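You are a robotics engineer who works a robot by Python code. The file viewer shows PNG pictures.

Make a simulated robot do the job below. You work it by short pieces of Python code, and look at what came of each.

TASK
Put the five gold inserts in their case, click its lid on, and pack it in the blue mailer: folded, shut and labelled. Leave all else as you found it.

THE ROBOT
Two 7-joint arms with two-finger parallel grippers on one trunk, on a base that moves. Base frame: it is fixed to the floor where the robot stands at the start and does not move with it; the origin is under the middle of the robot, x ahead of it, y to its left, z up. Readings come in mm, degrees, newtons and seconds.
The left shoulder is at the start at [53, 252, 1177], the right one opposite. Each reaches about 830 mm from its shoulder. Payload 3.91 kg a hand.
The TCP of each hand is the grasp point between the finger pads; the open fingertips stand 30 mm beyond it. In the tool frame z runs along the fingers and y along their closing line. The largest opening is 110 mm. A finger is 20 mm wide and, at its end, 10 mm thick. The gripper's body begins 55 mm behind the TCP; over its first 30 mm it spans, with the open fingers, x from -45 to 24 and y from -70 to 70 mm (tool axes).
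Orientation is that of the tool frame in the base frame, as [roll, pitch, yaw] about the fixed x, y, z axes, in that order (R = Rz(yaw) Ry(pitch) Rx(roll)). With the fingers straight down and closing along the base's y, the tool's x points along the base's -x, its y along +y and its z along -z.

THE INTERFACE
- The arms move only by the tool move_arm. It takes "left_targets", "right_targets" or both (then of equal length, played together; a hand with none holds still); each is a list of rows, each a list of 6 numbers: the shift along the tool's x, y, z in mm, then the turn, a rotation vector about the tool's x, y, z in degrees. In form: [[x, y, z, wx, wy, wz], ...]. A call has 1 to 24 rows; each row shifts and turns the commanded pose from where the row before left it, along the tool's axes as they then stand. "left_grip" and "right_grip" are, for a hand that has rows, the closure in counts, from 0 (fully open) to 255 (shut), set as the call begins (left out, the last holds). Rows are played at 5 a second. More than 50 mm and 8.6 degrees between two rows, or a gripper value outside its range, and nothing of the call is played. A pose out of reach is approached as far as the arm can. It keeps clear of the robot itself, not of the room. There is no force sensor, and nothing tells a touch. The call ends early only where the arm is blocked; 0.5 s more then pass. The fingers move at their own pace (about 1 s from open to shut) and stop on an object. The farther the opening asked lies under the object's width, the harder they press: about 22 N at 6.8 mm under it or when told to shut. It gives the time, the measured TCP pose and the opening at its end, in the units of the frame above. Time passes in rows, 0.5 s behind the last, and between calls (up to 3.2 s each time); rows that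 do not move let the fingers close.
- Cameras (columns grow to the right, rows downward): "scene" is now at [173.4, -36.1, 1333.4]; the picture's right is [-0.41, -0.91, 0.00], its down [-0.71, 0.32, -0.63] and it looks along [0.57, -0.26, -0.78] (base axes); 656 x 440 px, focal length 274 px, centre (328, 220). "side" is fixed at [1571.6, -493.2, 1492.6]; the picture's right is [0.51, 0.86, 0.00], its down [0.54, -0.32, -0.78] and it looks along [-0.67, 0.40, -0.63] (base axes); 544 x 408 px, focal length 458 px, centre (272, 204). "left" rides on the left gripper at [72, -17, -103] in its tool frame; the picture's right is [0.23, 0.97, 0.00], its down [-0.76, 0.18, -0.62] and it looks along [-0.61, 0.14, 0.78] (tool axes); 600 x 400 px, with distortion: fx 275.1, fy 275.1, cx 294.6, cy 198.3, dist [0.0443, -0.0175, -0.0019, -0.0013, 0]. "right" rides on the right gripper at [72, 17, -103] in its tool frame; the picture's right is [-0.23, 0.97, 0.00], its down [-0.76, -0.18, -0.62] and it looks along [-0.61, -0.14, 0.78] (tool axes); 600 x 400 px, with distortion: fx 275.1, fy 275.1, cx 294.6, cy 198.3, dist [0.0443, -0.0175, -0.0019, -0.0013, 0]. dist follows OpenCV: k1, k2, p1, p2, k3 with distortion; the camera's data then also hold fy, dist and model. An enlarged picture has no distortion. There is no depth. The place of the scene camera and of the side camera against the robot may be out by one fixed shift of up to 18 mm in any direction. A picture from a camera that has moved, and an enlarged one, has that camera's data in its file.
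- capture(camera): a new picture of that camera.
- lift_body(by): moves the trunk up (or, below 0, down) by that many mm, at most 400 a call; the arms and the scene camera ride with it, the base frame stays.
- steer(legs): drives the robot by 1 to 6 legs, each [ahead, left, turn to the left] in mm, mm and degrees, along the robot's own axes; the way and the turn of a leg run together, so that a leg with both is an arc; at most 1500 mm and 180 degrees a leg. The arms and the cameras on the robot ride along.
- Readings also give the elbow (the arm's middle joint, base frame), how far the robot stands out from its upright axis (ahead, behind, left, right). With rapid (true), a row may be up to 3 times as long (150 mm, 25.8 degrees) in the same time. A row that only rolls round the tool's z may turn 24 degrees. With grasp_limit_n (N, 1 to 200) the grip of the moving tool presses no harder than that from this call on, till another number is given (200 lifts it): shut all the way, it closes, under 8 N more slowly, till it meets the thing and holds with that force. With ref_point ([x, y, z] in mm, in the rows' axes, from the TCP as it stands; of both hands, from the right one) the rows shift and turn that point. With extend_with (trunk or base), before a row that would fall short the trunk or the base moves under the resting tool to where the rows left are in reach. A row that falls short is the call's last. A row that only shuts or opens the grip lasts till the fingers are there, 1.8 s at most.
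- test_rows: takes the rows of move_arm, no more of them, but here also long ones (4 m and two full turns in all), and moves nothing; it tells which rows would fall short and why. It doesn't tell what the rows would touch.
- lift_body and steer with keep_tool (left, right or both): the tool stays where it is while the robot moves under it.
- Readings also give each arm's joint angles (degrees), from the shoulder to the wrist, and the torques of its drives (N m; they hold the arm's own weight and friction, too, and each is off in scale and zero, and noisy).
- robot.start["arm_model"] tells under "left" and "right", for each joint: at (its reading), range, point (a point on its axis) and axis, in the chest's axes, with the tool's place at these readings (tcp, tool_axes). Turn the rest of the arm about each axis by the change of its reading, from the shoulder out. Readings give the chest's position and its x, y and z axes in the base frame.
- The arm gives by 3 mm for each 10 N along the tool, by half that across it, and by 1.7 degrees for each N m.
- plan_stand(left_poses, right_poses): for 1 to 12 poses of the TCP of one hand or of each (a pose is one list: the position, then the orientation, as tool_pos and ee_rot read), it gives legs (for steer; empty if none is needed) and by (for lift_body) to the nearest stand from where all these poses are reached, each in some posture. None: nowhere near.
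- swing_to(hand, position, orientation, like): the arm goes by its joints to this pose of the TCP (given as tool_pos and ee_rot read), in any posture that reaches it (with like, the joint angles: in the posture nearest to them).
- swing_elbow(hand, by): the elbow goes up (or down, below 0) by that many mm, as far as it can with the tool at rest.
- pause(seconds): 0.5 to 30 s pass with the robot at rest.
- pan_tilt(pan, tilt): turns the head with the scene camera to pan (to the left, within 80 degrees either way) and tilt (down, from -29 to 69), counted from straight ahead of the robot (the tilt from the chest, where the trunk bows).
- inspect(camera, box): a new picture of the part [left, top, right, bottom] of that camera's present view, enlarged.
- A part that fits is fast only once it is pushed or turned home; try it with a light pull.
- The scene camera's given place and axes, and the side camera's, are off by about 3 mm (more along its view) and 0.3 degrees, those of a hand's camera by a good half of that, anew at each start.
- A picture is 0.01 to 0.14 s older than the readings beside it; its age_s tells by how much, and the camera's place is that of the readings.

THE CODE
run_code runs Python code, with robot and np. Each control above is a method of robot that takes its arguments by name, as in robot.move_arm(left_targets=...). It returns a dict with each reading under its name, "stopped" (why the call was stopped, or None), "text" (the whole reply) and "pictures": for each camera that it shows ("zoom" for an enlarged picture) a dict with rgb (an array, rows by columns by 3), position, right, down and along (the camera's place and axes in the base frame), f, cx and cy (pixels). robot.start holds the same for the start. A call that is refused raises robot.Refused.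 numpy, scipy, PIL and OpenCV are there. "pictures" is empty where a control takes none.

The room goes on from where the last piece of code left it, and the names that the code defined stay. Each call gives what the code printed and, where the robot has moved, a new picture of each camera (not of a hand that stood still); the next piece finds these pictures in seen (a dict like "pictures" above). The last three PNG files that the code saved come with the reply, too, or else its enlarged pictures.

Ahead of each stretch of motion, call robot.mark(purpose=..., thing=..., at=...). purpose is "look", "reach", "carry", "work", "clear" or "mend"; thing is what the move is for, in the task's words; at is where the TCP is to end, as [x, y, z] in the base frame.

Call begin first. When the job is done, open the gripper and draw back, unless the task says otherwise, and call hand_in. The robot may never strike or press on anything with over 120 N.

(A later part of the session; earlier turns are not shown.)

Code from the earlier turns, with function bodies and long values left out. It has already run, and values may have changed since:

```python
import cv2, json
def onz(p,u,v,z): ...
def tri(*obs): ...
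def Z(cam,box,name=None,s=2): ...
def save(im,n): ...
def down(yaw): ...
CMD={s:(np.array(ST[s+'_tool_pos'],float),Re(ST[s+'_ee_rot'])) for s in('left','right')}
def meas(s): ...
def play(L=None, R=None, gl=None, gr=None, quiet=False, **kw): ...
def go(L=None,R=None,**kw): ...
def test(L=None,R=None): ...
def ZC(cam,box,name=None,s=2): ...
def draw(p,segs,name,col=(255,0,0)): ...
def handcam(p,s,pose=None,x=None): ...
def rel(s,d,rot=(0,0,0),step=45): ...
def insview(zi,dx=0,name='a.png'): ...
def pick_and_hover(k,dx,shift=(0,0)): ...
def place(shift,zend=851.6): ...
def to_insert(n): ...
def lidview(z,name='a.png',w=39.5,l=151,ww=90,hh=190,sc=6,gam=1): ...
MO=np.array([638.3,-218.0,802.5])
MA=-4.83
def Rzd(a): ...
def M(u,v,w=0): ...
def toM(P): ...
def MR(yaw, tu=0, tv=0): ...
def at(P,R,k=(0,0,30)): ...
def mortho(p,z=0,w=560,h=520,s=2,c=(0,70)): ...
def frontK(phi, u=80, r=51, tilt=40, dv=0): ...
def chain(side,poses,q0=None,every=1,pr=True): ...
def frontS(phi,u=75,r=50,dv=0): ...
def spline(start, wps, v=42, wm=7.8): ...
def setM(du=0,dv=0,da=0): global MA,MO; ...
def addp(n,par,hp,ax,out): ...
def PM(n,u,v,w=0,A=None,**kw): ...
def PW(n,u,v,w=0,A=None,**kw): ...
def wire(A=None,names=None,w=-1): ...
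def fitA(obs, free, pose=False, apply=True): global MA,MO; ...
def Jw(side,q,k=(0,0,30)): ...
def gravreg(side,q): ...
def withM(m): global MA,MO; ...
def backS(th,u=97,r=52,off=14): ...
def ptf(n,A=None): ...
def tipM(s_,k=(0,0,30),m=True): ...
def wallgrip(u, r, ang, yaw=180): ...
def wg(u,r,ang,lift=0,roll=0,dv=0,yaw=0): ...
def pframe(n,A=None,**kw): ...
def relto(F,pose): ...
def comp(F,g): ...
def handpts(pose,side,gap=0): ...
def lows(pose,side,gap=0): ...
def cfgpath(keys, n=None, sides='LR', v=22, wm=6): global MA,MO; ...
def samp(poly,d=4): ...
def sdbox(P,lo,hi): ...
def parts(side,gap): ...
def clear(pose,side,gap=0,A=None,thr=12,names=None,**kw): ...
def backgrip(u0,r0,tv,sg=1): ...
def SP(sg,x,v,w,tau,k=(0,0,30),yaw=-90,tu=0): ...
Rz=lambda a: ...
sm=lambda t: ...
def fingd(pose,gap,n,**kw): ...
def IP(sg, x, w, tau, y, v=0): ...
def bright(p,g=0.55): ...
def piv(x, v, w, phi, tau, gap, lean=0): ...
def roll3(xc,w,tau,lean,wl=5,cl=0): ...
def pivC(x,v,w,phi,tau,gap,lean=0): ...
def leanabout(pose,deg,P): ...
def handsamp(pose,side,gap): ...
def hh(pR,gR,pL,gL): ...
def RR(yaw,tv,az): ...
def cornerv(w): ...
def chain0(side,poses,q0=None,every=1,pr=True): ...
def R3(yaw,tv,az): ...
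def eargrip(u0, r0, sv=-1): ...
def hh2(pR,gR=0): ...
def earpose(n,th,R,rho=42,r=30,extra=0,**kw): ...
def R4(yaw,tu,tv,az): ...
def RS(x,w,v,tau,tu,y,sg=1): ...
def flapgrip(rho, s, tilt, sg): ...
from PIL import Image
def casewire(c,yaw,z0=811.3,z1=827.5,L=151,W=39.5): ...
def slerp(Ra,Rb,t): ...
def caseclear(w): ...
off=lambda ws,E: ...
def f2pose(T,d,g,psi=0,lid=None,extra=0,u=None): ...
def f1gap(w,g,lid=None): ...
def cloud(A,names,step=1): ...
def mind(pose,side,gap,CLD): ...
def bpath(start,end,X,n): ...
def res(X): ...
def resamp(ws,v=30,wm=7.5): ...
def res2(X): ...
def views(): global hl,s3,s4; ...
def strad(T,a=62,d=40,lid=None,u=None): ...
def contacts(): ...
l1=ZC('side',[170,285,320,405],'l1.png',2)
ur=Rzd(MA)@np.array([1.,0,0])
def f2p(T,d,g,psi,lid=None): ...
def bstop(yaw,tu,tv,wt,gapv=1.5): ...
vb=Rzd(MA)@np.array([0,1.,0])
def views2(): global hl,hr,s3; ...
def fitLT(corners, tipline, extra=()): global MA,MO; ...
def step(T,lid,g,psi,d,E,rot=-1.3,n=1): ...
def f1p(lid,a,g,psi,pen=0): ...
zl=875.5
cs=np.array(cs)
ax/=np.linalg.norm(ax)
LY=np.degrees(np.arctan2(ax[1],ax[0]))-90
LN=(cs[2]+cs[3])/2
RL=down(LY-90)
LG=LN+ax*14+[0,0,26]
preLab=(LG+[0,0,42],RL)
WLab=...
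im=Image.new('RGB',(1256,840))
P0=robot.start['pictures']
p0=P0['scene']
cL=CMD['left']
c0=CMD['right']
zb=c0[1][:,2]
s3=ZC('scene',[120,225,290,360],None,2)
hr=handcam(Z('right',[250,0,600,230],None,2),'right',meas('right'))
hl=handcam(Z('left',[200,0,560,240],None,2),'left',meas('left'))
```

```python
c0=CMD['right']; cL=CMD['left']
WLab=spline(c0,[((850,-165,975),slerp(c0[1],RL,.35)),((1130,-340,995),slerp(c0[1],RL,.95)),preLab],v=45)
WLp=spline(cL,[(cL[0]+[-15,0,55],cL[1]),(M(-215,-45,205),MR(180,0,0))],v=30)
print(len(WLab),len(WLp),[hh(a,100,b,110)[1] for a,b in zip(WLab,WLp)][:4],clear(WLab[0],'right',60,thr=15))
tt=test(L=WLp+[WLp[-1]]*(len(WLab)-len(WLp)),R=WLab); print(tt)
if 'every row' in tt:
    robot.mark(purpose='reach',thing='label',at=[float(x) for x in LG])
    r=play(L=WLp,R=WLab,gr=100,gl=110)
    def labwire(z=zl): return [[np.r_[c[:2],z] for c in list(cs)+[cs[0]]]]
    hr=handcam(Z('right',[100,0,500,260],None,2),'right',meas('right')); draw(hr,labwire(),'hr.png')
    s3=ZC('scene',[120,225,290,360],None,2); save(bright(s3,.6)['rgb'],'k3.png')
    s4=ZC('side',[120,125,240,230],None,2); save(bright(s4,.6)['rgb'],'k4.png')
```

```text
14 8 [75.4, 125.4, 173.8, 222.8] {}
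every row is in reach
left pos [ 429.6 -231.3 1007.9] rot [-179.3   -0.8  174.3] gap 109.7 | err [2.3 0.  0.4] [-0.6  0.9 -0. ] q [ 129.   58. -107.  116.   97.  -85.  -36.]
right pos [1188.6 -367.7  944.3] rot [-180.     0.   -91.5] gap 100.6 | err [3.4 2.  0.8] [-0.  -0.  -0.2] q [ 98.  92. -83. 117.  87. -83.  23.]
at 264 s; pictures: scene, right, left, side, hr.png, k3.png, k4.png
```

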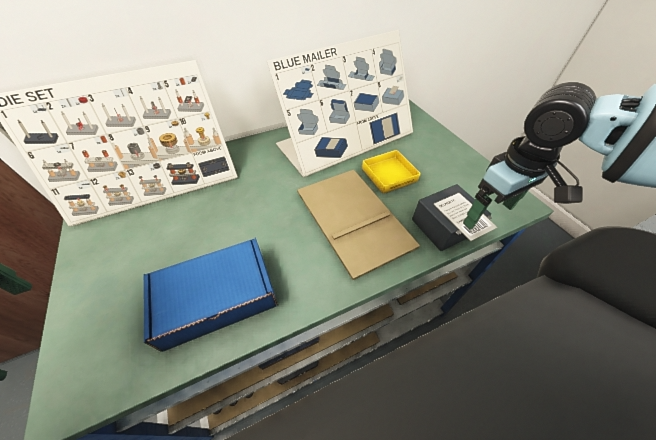

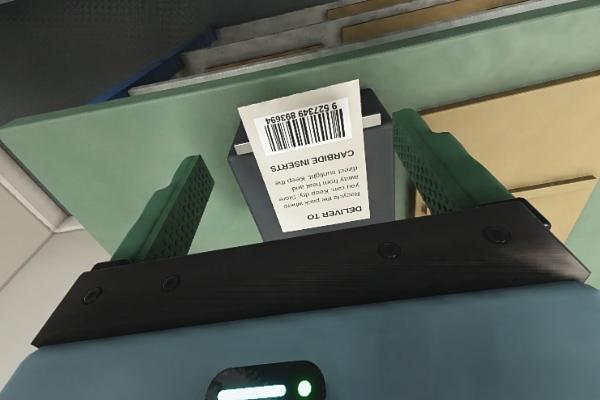

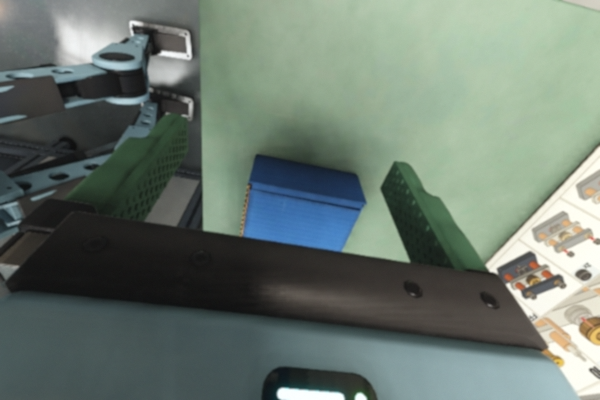

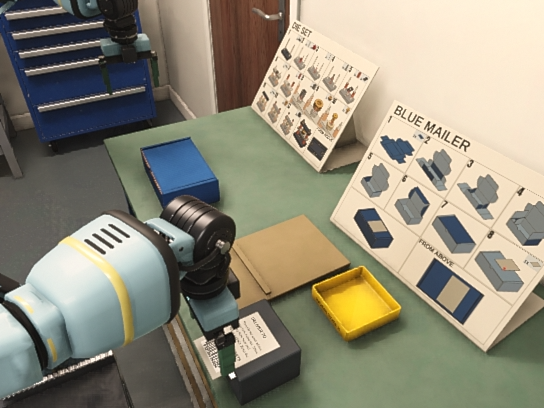

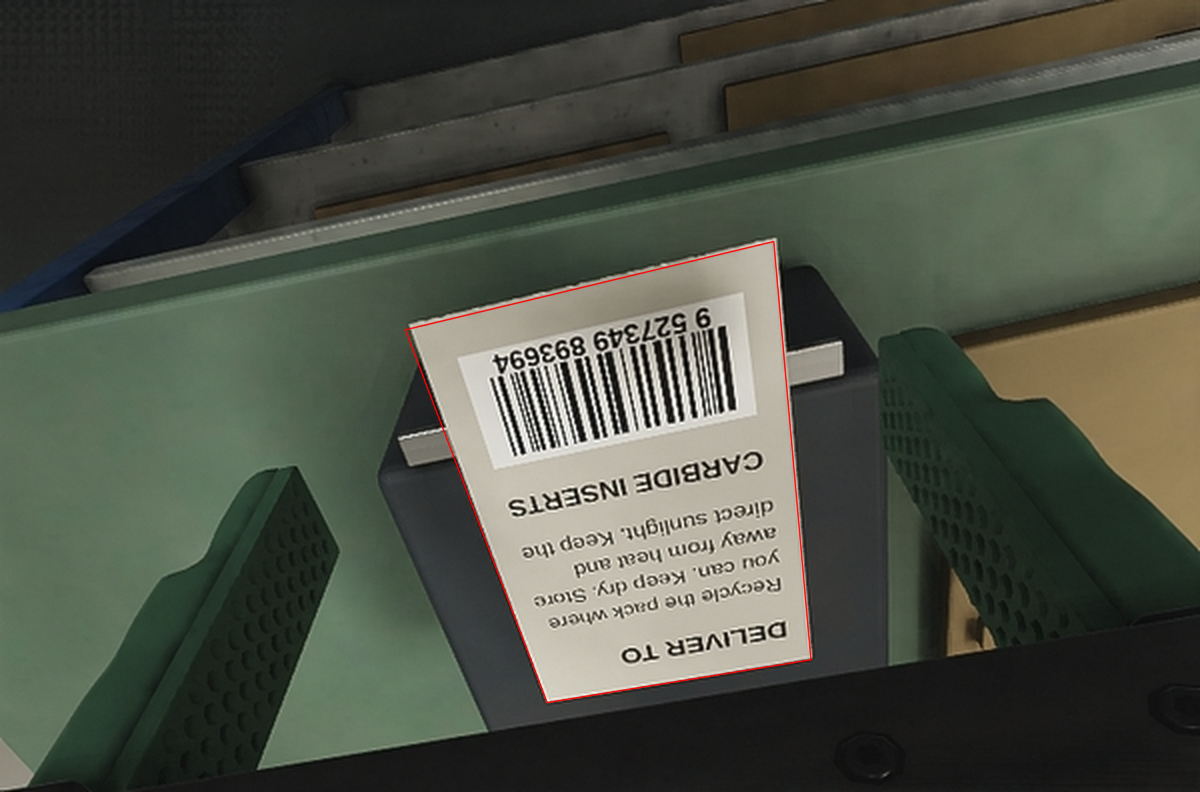

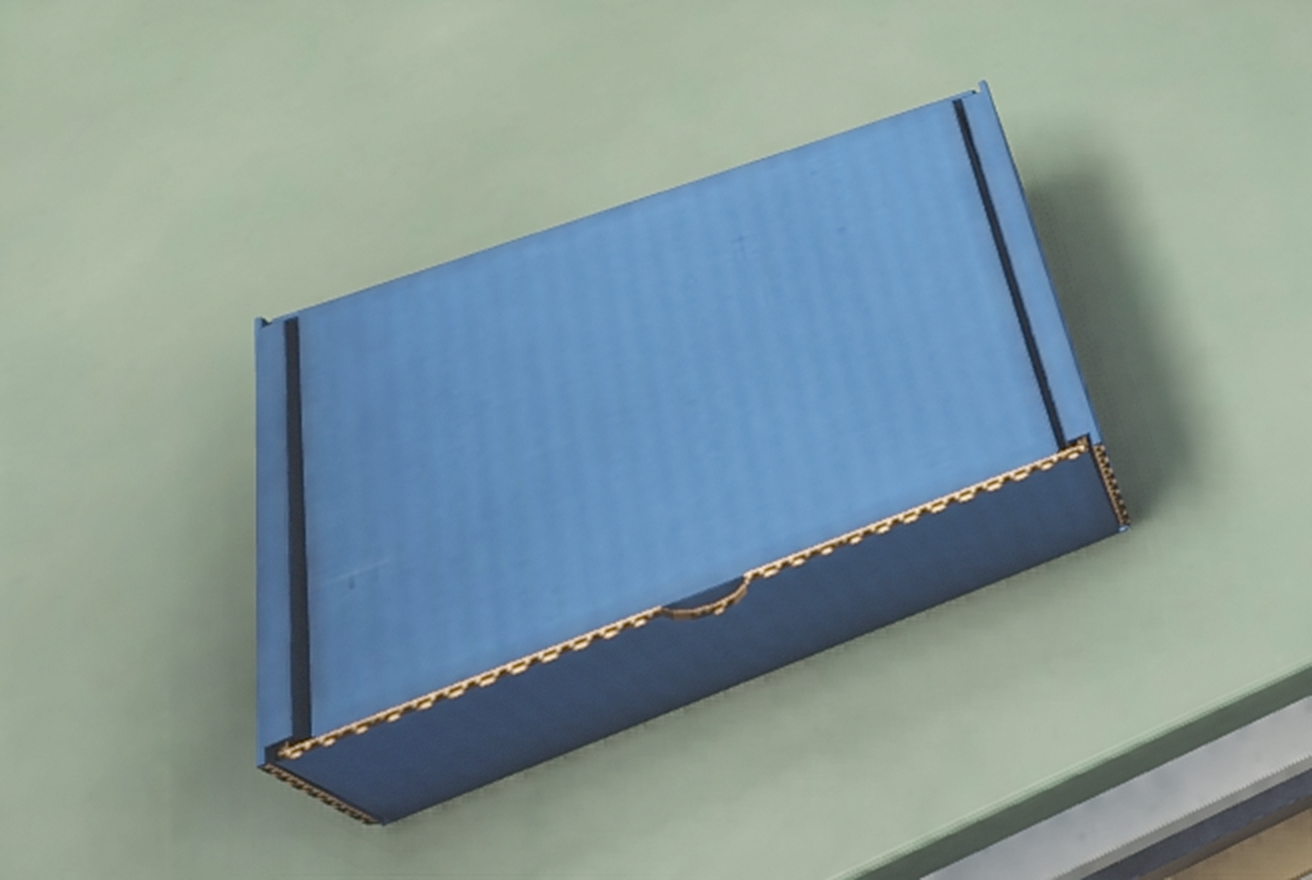

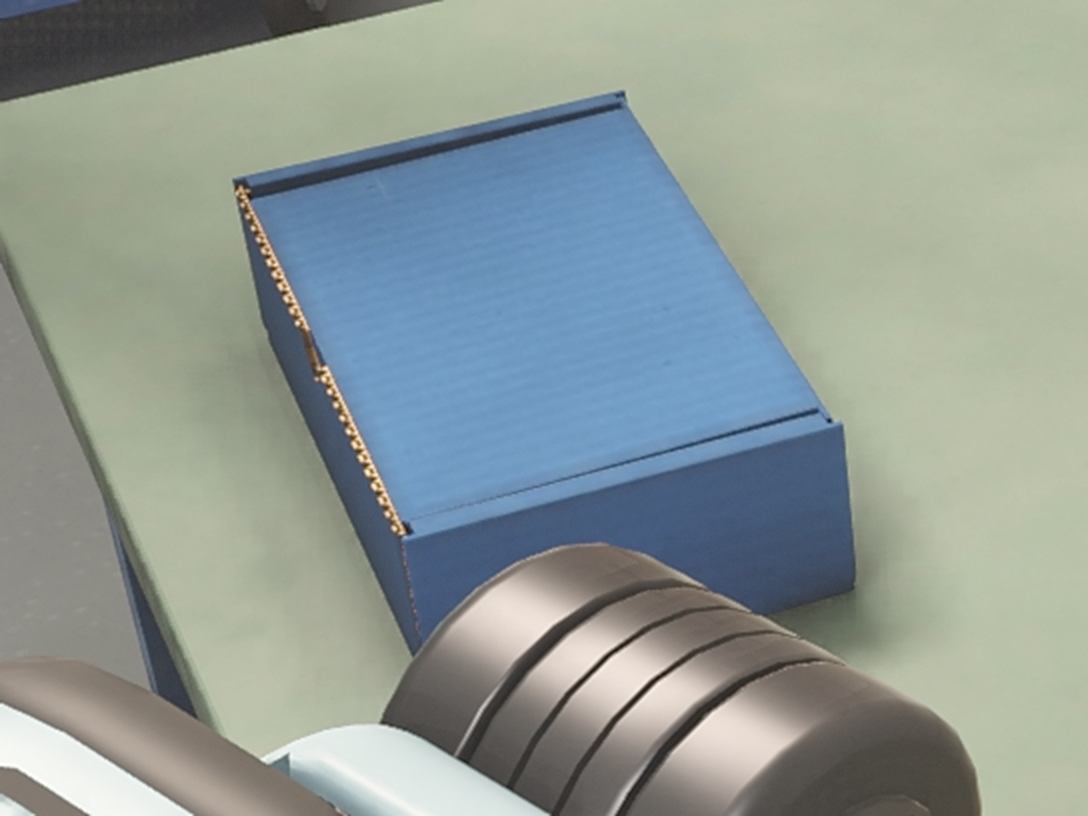

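```python
H=cv2.getPerspectiveTransform(np.float32([(312,198),(664,463),(513,675),(180,398)]),np.float32([(-108.7,67.5),(108.7,67.5),(108.7,-67.5),(-108.7,-67.5)]))
q=cv2.perspectiveTransform(np.float32([[(441,320),(563,413),(442,589),(323,492)]]),H)[0]; print(q,q.mean(0))
obs=[(s3,'outL',(-172,-67.5,-1.2),(262,763)),(s3,'outL',(-172,67.5,-1.2),(260,320)),(s3,'outR',(172,67.5,-1.2),(984,83)),(s3,'outR',(172,-67.5,-1.2),(1100,446)),
(s3,'front',(-105.3,-129.5,-1.2),(282,753)),(s3,'front',(105.3,-129.5,-1.2),(1088,441)),(s3,'front',(-10.5,-129.5,-1.2),(663,613)),(s3,'front',(10.5,-129.5,-1.2),(748,578)),
(s4,'outL',(-172,-67.5,-1.2),(236,182)),(s4,'outL',(-172,67.5,-1.2),(623,93)),(s4,'outR',(172,67.5,-1.2),(841,424)),(s4,'outR',(172,-67.5,-1.2),(404,540))]
fitA(obs,['front'],pose=True); print(MO,MA)
z1=Z('right',[220,85,300,140],'z1.png',2); z2=Z('right',[320,65,400,125],'z2.png',2); z3=ZC('scene',[440,200,505,245],'z3.png',2)
```

```text
[[-17.6  56.9]
 [ 57.1  56.7]
 [ 57.9 -56.3]
 [-18.  -56.8]] [19.9  0.1]
{'front': 90.5} pose [ 1.  -4.5  0.2] res [ 1.4 -0.   0.9 -0.6 -0.6 -0.3 -0.7 -0.7 -0.3  0.7  0.2  1.1  0.9 -1.5 -0.4 -0.4 -1.2 -0.6  0.2 -0.5 -0.4 -0.9 -1.  -0.9]
[ 646.2 -212.4  802.5] -5.455920912426222
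at 264 s; pictures: z1.png, z2.png, z3.png
```

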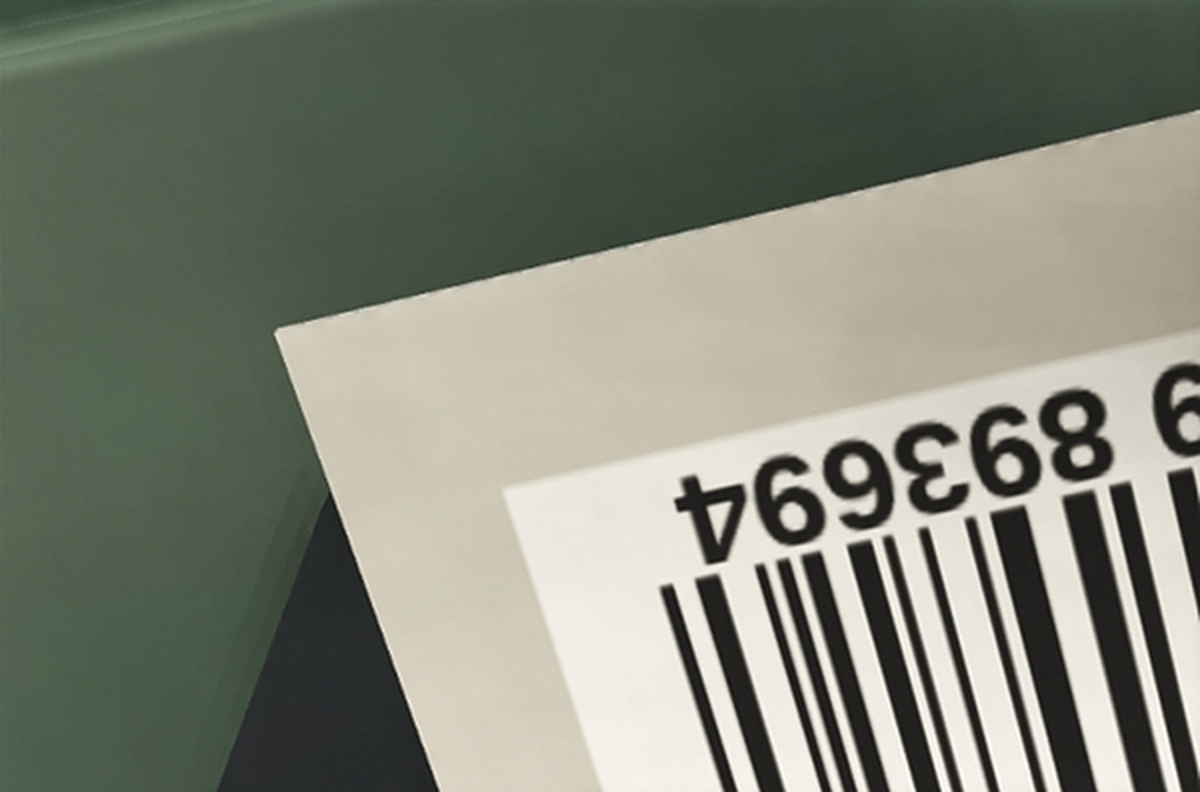

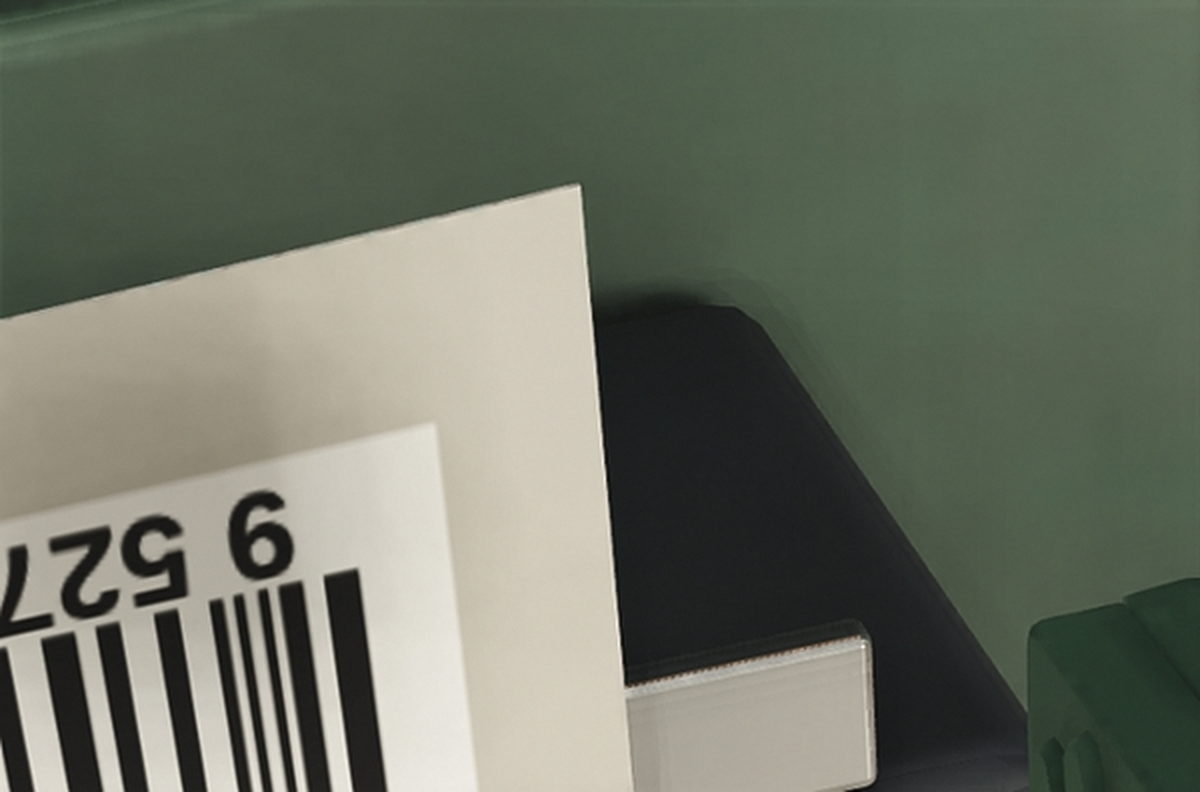

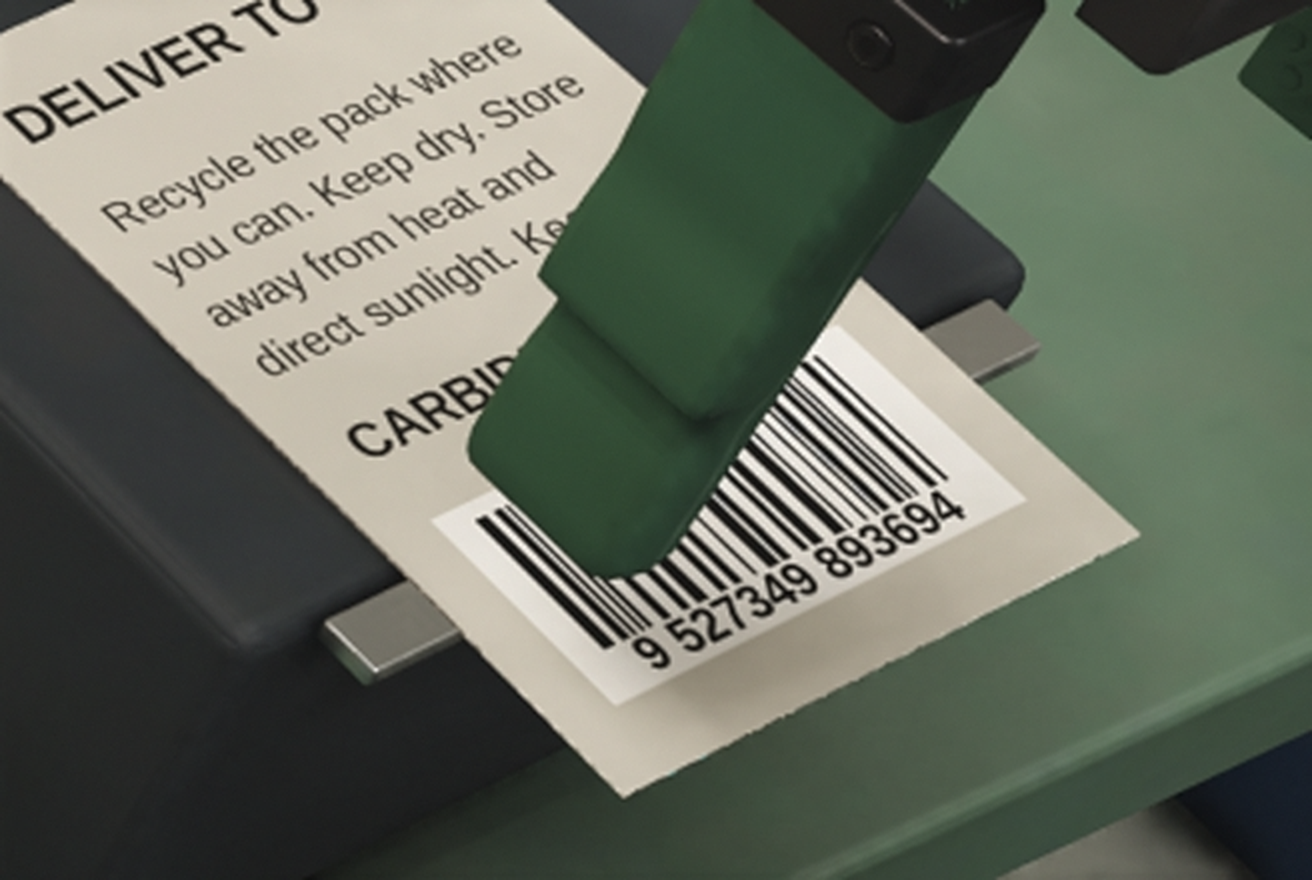

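```python
T3=[tri((hr,(777,239)),(l1,(194,379)),(z3,(624,797))),tri((hr,(409,324)),(l1,(328,644)),(z3,(1141,533))),tri((hr,(812,659)),(l1,(628,184))),tri((hr,(547,703)),(l1,(782,417)))]
print(T3)
ch=np.array([onz(hr,*px,875.5) for px in ((812,659),(547,703),(409,324),(777,239))]); print(np.round(ch,1), np.linalg.norm(ch[2]-ch[3]))
LN=(ch[2]+ch[3])/2; ax=(ch[0]+ch[1]-ch[2]-ch[3]); ax/=np.linalg.norm(ax); LY=np.degrees(np.arctan2(ax[1],ax[0]))-90; print(LY)
RL=down(LY-90+0.2); LG=LN+ax*9.5+[0,0,26]; print(LG)
Ec=np.array([2.2,1.3,1.2])
robot.mark(purpose='reach',thing='label',at=[float(x) for x in LG])
r=go(R=[(LG-Ec+[0,0,14],RL,16),(LG-Ec,RL,8)],gr=86)
print('off',meas('right')[0]-LG)
hr=handcam(Z('right',[150,60,450,260],None,2),'right',meas('right')); draw(hr,[[*ch,ch[0]]],'hr.png')
z3=ZC('scene',[440,200,505,245],'z3.png',2)
```

```text
Traceback (most recent call last):
  File "code211", line 1, in <module>
    T3=[tri((hr,(777,239)),(l1,(194,379)),(z3,(624,797))),tri((hr,(409,324)),(l1,(328,644)),(z3,(1141,533))),tri((hr,(812,659)),(l1,(628,184))),tri((hr,(547,703)),(l1,(782,417)))]
        ~~~^^^^^^^^^^^^^^^^^^^^^^^^^^^^^^^^^^^^^^^^^^^^^^
  File "code5", line 24, in tri
    for p,u,v in obs:
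        ^^^^^
ValueError: not enough values to unpack (expected 3, got 2)
at 264 s; pictures: none, as the robot has not moved
```

```python
for o in ([(hr,777,239),(l1,194,379),(z3,624,797)],[(hr,409,324),(l1,328,644),(z3,1141,533)],[(hr,812,659),(l1,628,184)],[(hr,547,703),(l1,782,417)]): print(tri(*o))
ch=np.array([onz(hr,*px,875.5) for px in ((812,659),(547,703),(409,324),(777,239))]); print(np.round(ch,1), np.linalg.norm(ch[2]-ch[3]))
LN=(ch[2]+ch[3])/2; ax=(ch[0]+ch[1]-ch[2]-ch[3]); ax/=np.linalg.norm(ax); LY=np.degrees(np.arctan2(ax[1],ax[0]))-90; print(LY)
RL=down(LY-90+0.2); LG=LN+ax*9.5+[0,0,26]; print(LG)
```

```text
(array([1146.3, -382.9,  874.9]), [0.2, 0.2, 0.2])
(array([1222.4, -384.8,  874.7]), [0.5, 0.4, 0.3])
(array([1149.3, -269. ,  875.1]), [0.1, 0.1])
(array([1225.1, -271.2,  875.7]), [0.1, 0.1])
[[1149.3 -269.2  875.5]
 [1225.1 -270.9  875.5]
 [1221.8 -385.4  875.5]
 [1146.1 -383.   875.5]] 75.69023384618151
-1.6337775495274656
[1184.2 -374.7  901.5]
at 264 s; pictures: none, as the robot has not moved
```

```python
ch=np.array([[1149.3,-269.0,875.],[1225.1,-271.1,875.],[1222.3,-384.8,875.],[1146.3,-382.9,875.]])
LN=(ch[2]+ch[3])/2; ax=(ch[0]+ch[1]-ch[2]-ch[3]); ax/=np.linalg.norm(ax); LY=np.degrees(np.arctan2(ax[1],ax[0]))-90; print(LY)
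RL=down(LY-90+0.2); LG=LN+ax*9.5+[0,0,26]; print(LG)
Ec=np.array([2.2,1.3,1.2])
robot.mark(purpose='reach',thing='label',at=[float(x) for x in LG])
r=go(R=[(LG-Ec+[0,0,14],RL,16),(LG-Ec,RL,8)],gr=86)
print('off',meas('right')[0]-LG)
hr=handcam(Z('right',[150,60,450,260],None,2),'right',meas('right')); draw(hr,[[*ch,ch[0]]],'hr.png')
z3=ZC('scene',[440,200,505,245],'z3.png',2)
```

```text
-1.459769833449272
[1184.5 -374.4  901. ]
right pos [1184.4 -374.8  902. ] rot [180.   -0.1 -91.3] gap 86.0 | err [2.1 0.9 2.2] [-0.1  0.  -0. ] q [ 93.  91. -86. 117.  83. -76.  24.]
off [-0.1 -0.4  1. ]
at 265 s; pictures: scene, right, side, hr.png, z3.png
```

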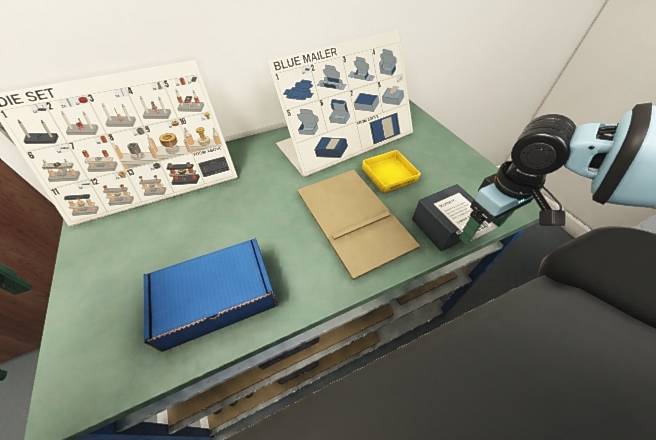

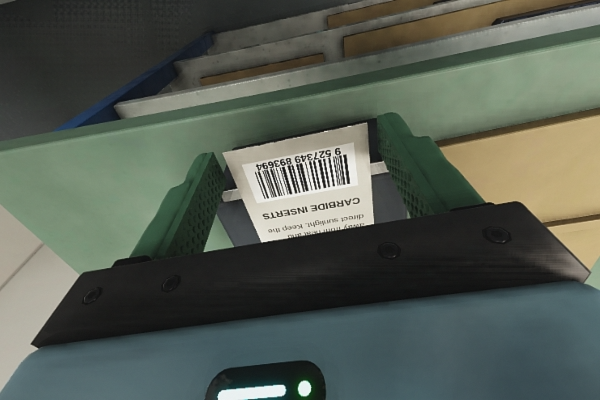

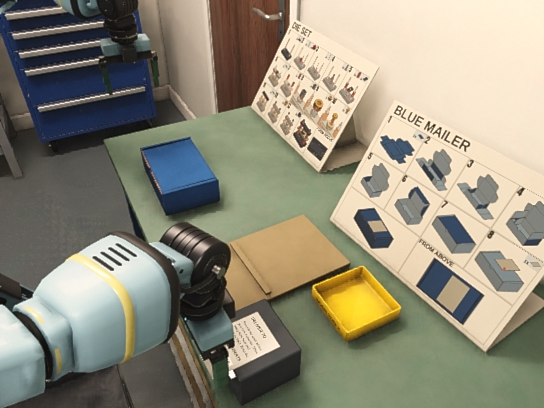

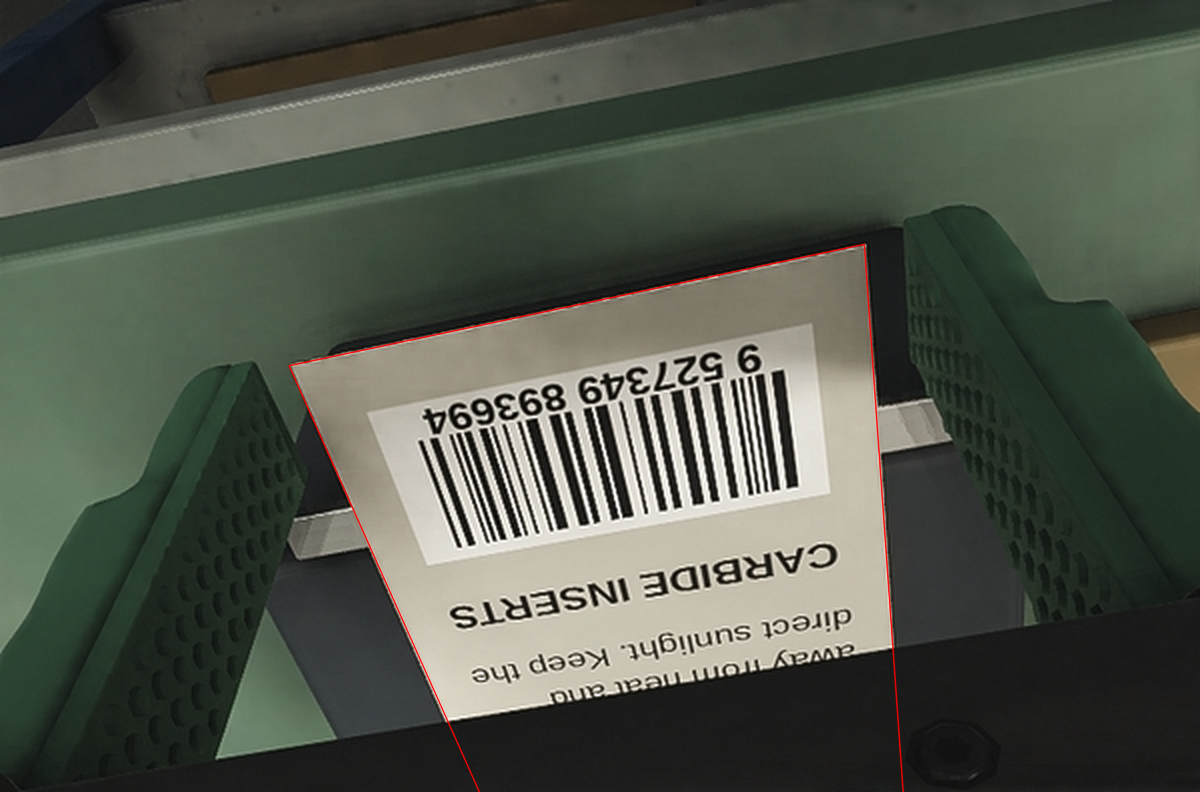

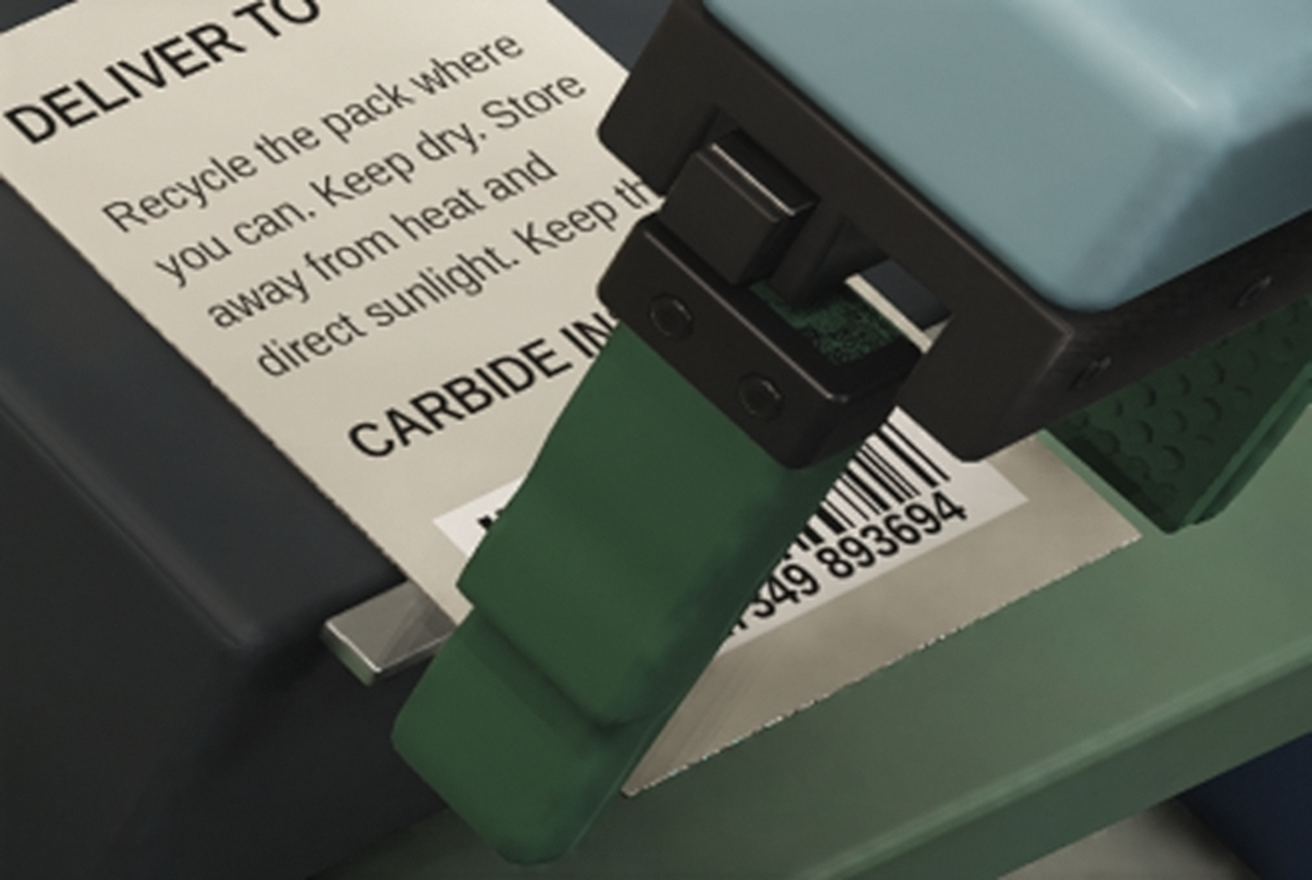

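```python
c=CMD['right']
r=play(R=[(c[0]+[0,0,-1.5],c[1])]*3,gr=73.0,grasp_limit_n=8)
hr=handcam(Z('right',[150,60,450,260],None,2),'right',meas('right')); draw(hr,[[*ch,ch[0]]],'hr.png')
z3=ZC('scene',[425,185,510,245],'z3.png',2)
```

```text
right pos [1183.9 -374.4  899.6] rot [179.9  -0.1 -91.3] gap 75.9 | err [1.6 1.3 1.3] [-0.1  0.1 -0. ] q [ 93.  91. -86. 117.  83. -76.  24.]
at 266 s; pictures: scene, right, side, hr.png, z3.png
```

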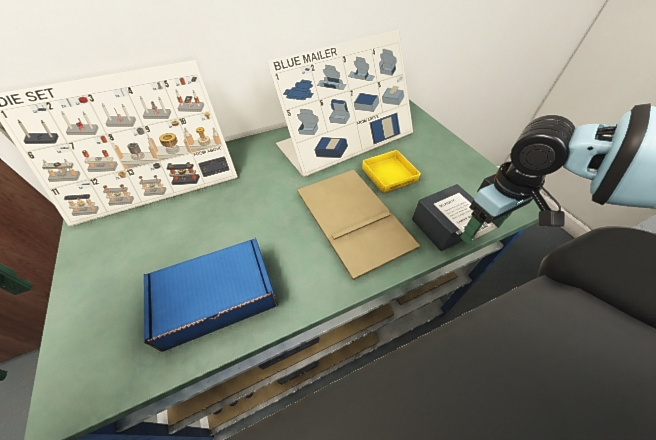

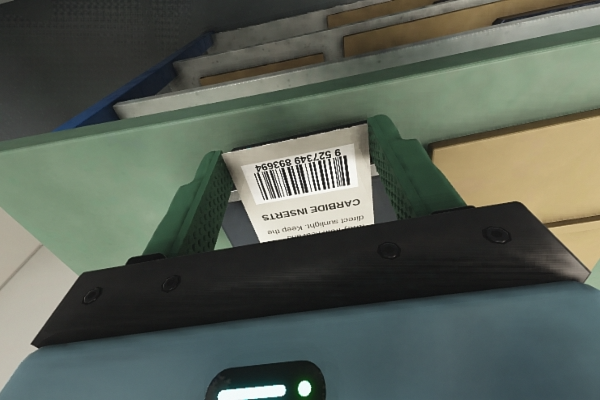

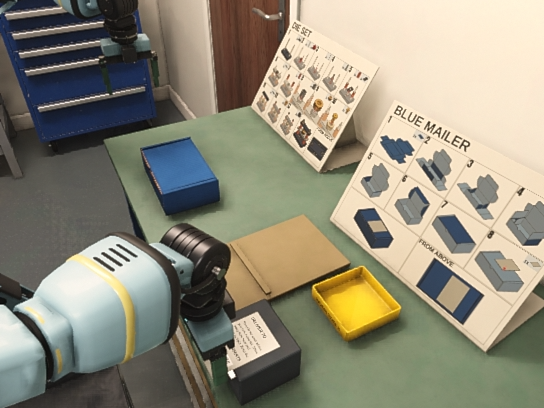

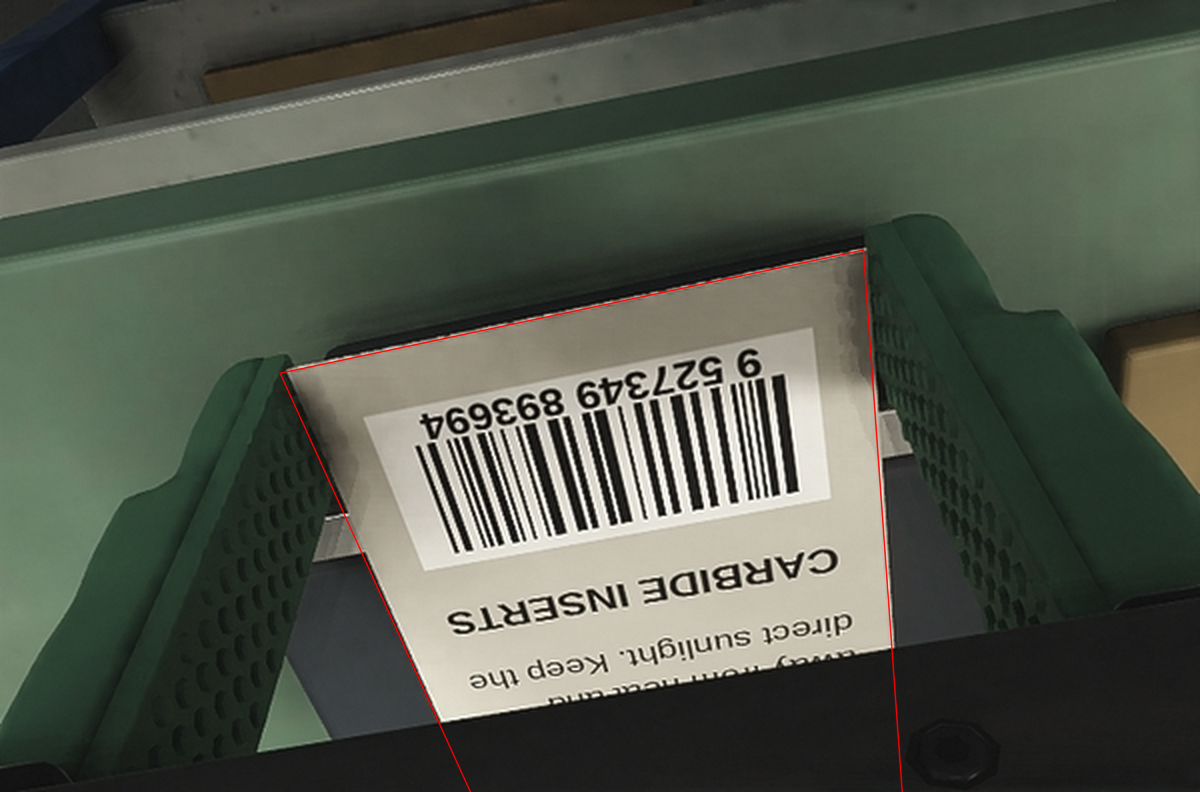

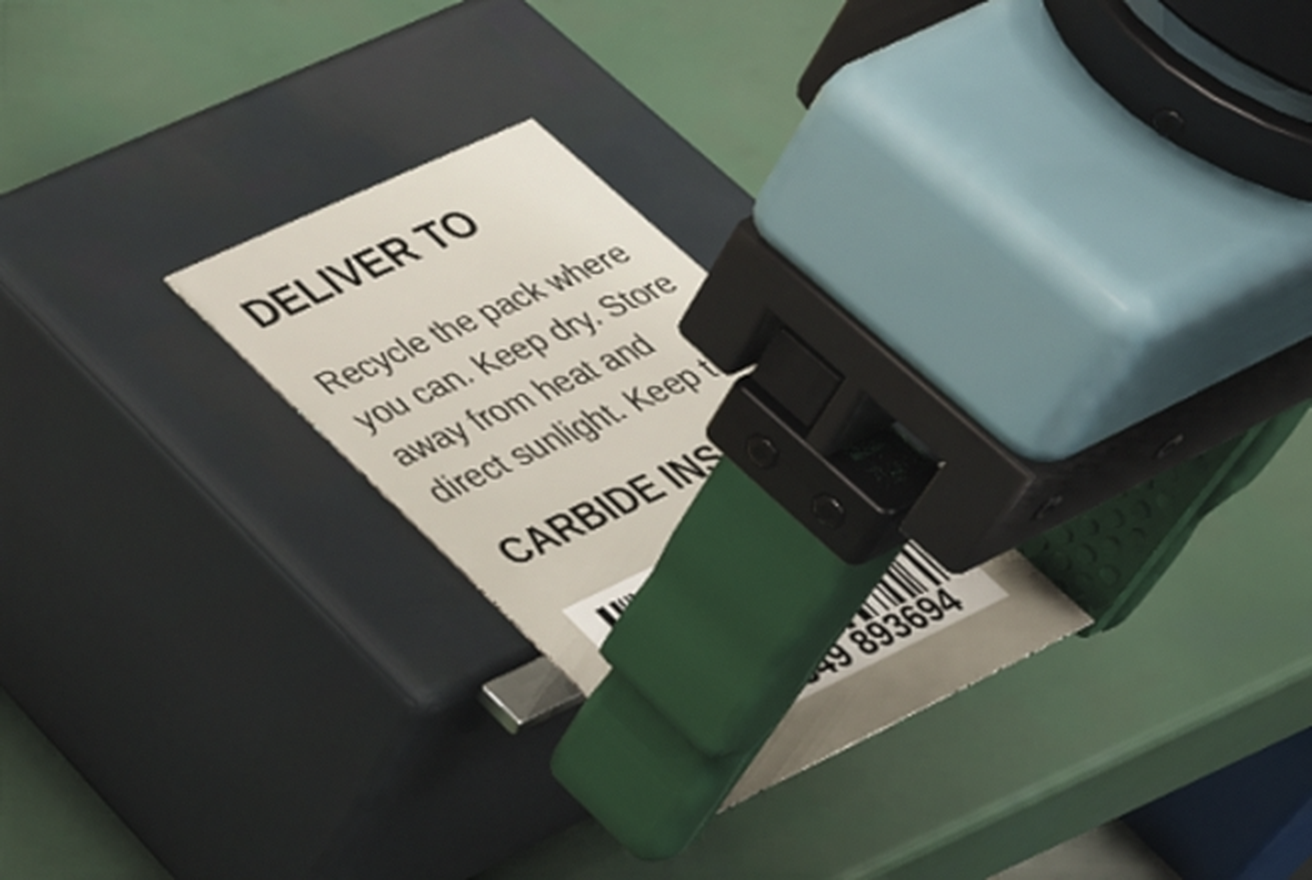

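```python
m=meas('right'); LABT=np.array([m[1].T@(c_-m[0]) for c_ in ch]); print(np.round(LABT,1))
c=CMD['right']
W=[(c[0]-ax*a+[0,0,b],c[1]) for a,b in ((6,0.5),(13,3),(18,11),(20,24))]
robot.mark(purpose='carry',thing='label',at=[float(x) for x in W[-1][0]])
r=play(R=W)
def labnow(): 
    m=meas('right'); P=m[0]+LABT@m[1].T; return [[*P,P[0]]]
hr=handcam(Z('right',[150,60,450,260],None,2),'right',meas('right')); draw(hr,labnow(),'hr.png')
z3=ZC('scene',[425,180,525,250],None,2); draw(z3,labnow(),'z3.png')
z4=ZC('side',[180,290,310,400],None,2); draw(z4,labnow(),'z4.png')
```

```text
[[-104.6   36.9   24.5]
 [-104.3  -38.9   24.4]
 [   9.5  -38.7   24.5]
 [   9.3   37.4   24.7]]
right pos [1182.3 -396.2  924.4] rot [-179.9    0.1  -91.3] gap 71.8 | err [ 0.5 -0.6  2.1] [ 0.1 -0.1 -0. ] q [ 94.  96. -84. 122.  84. -78.  24.]
at 267 s; pictures: scene, right, side, hr.png, z3.png, z4.png
```

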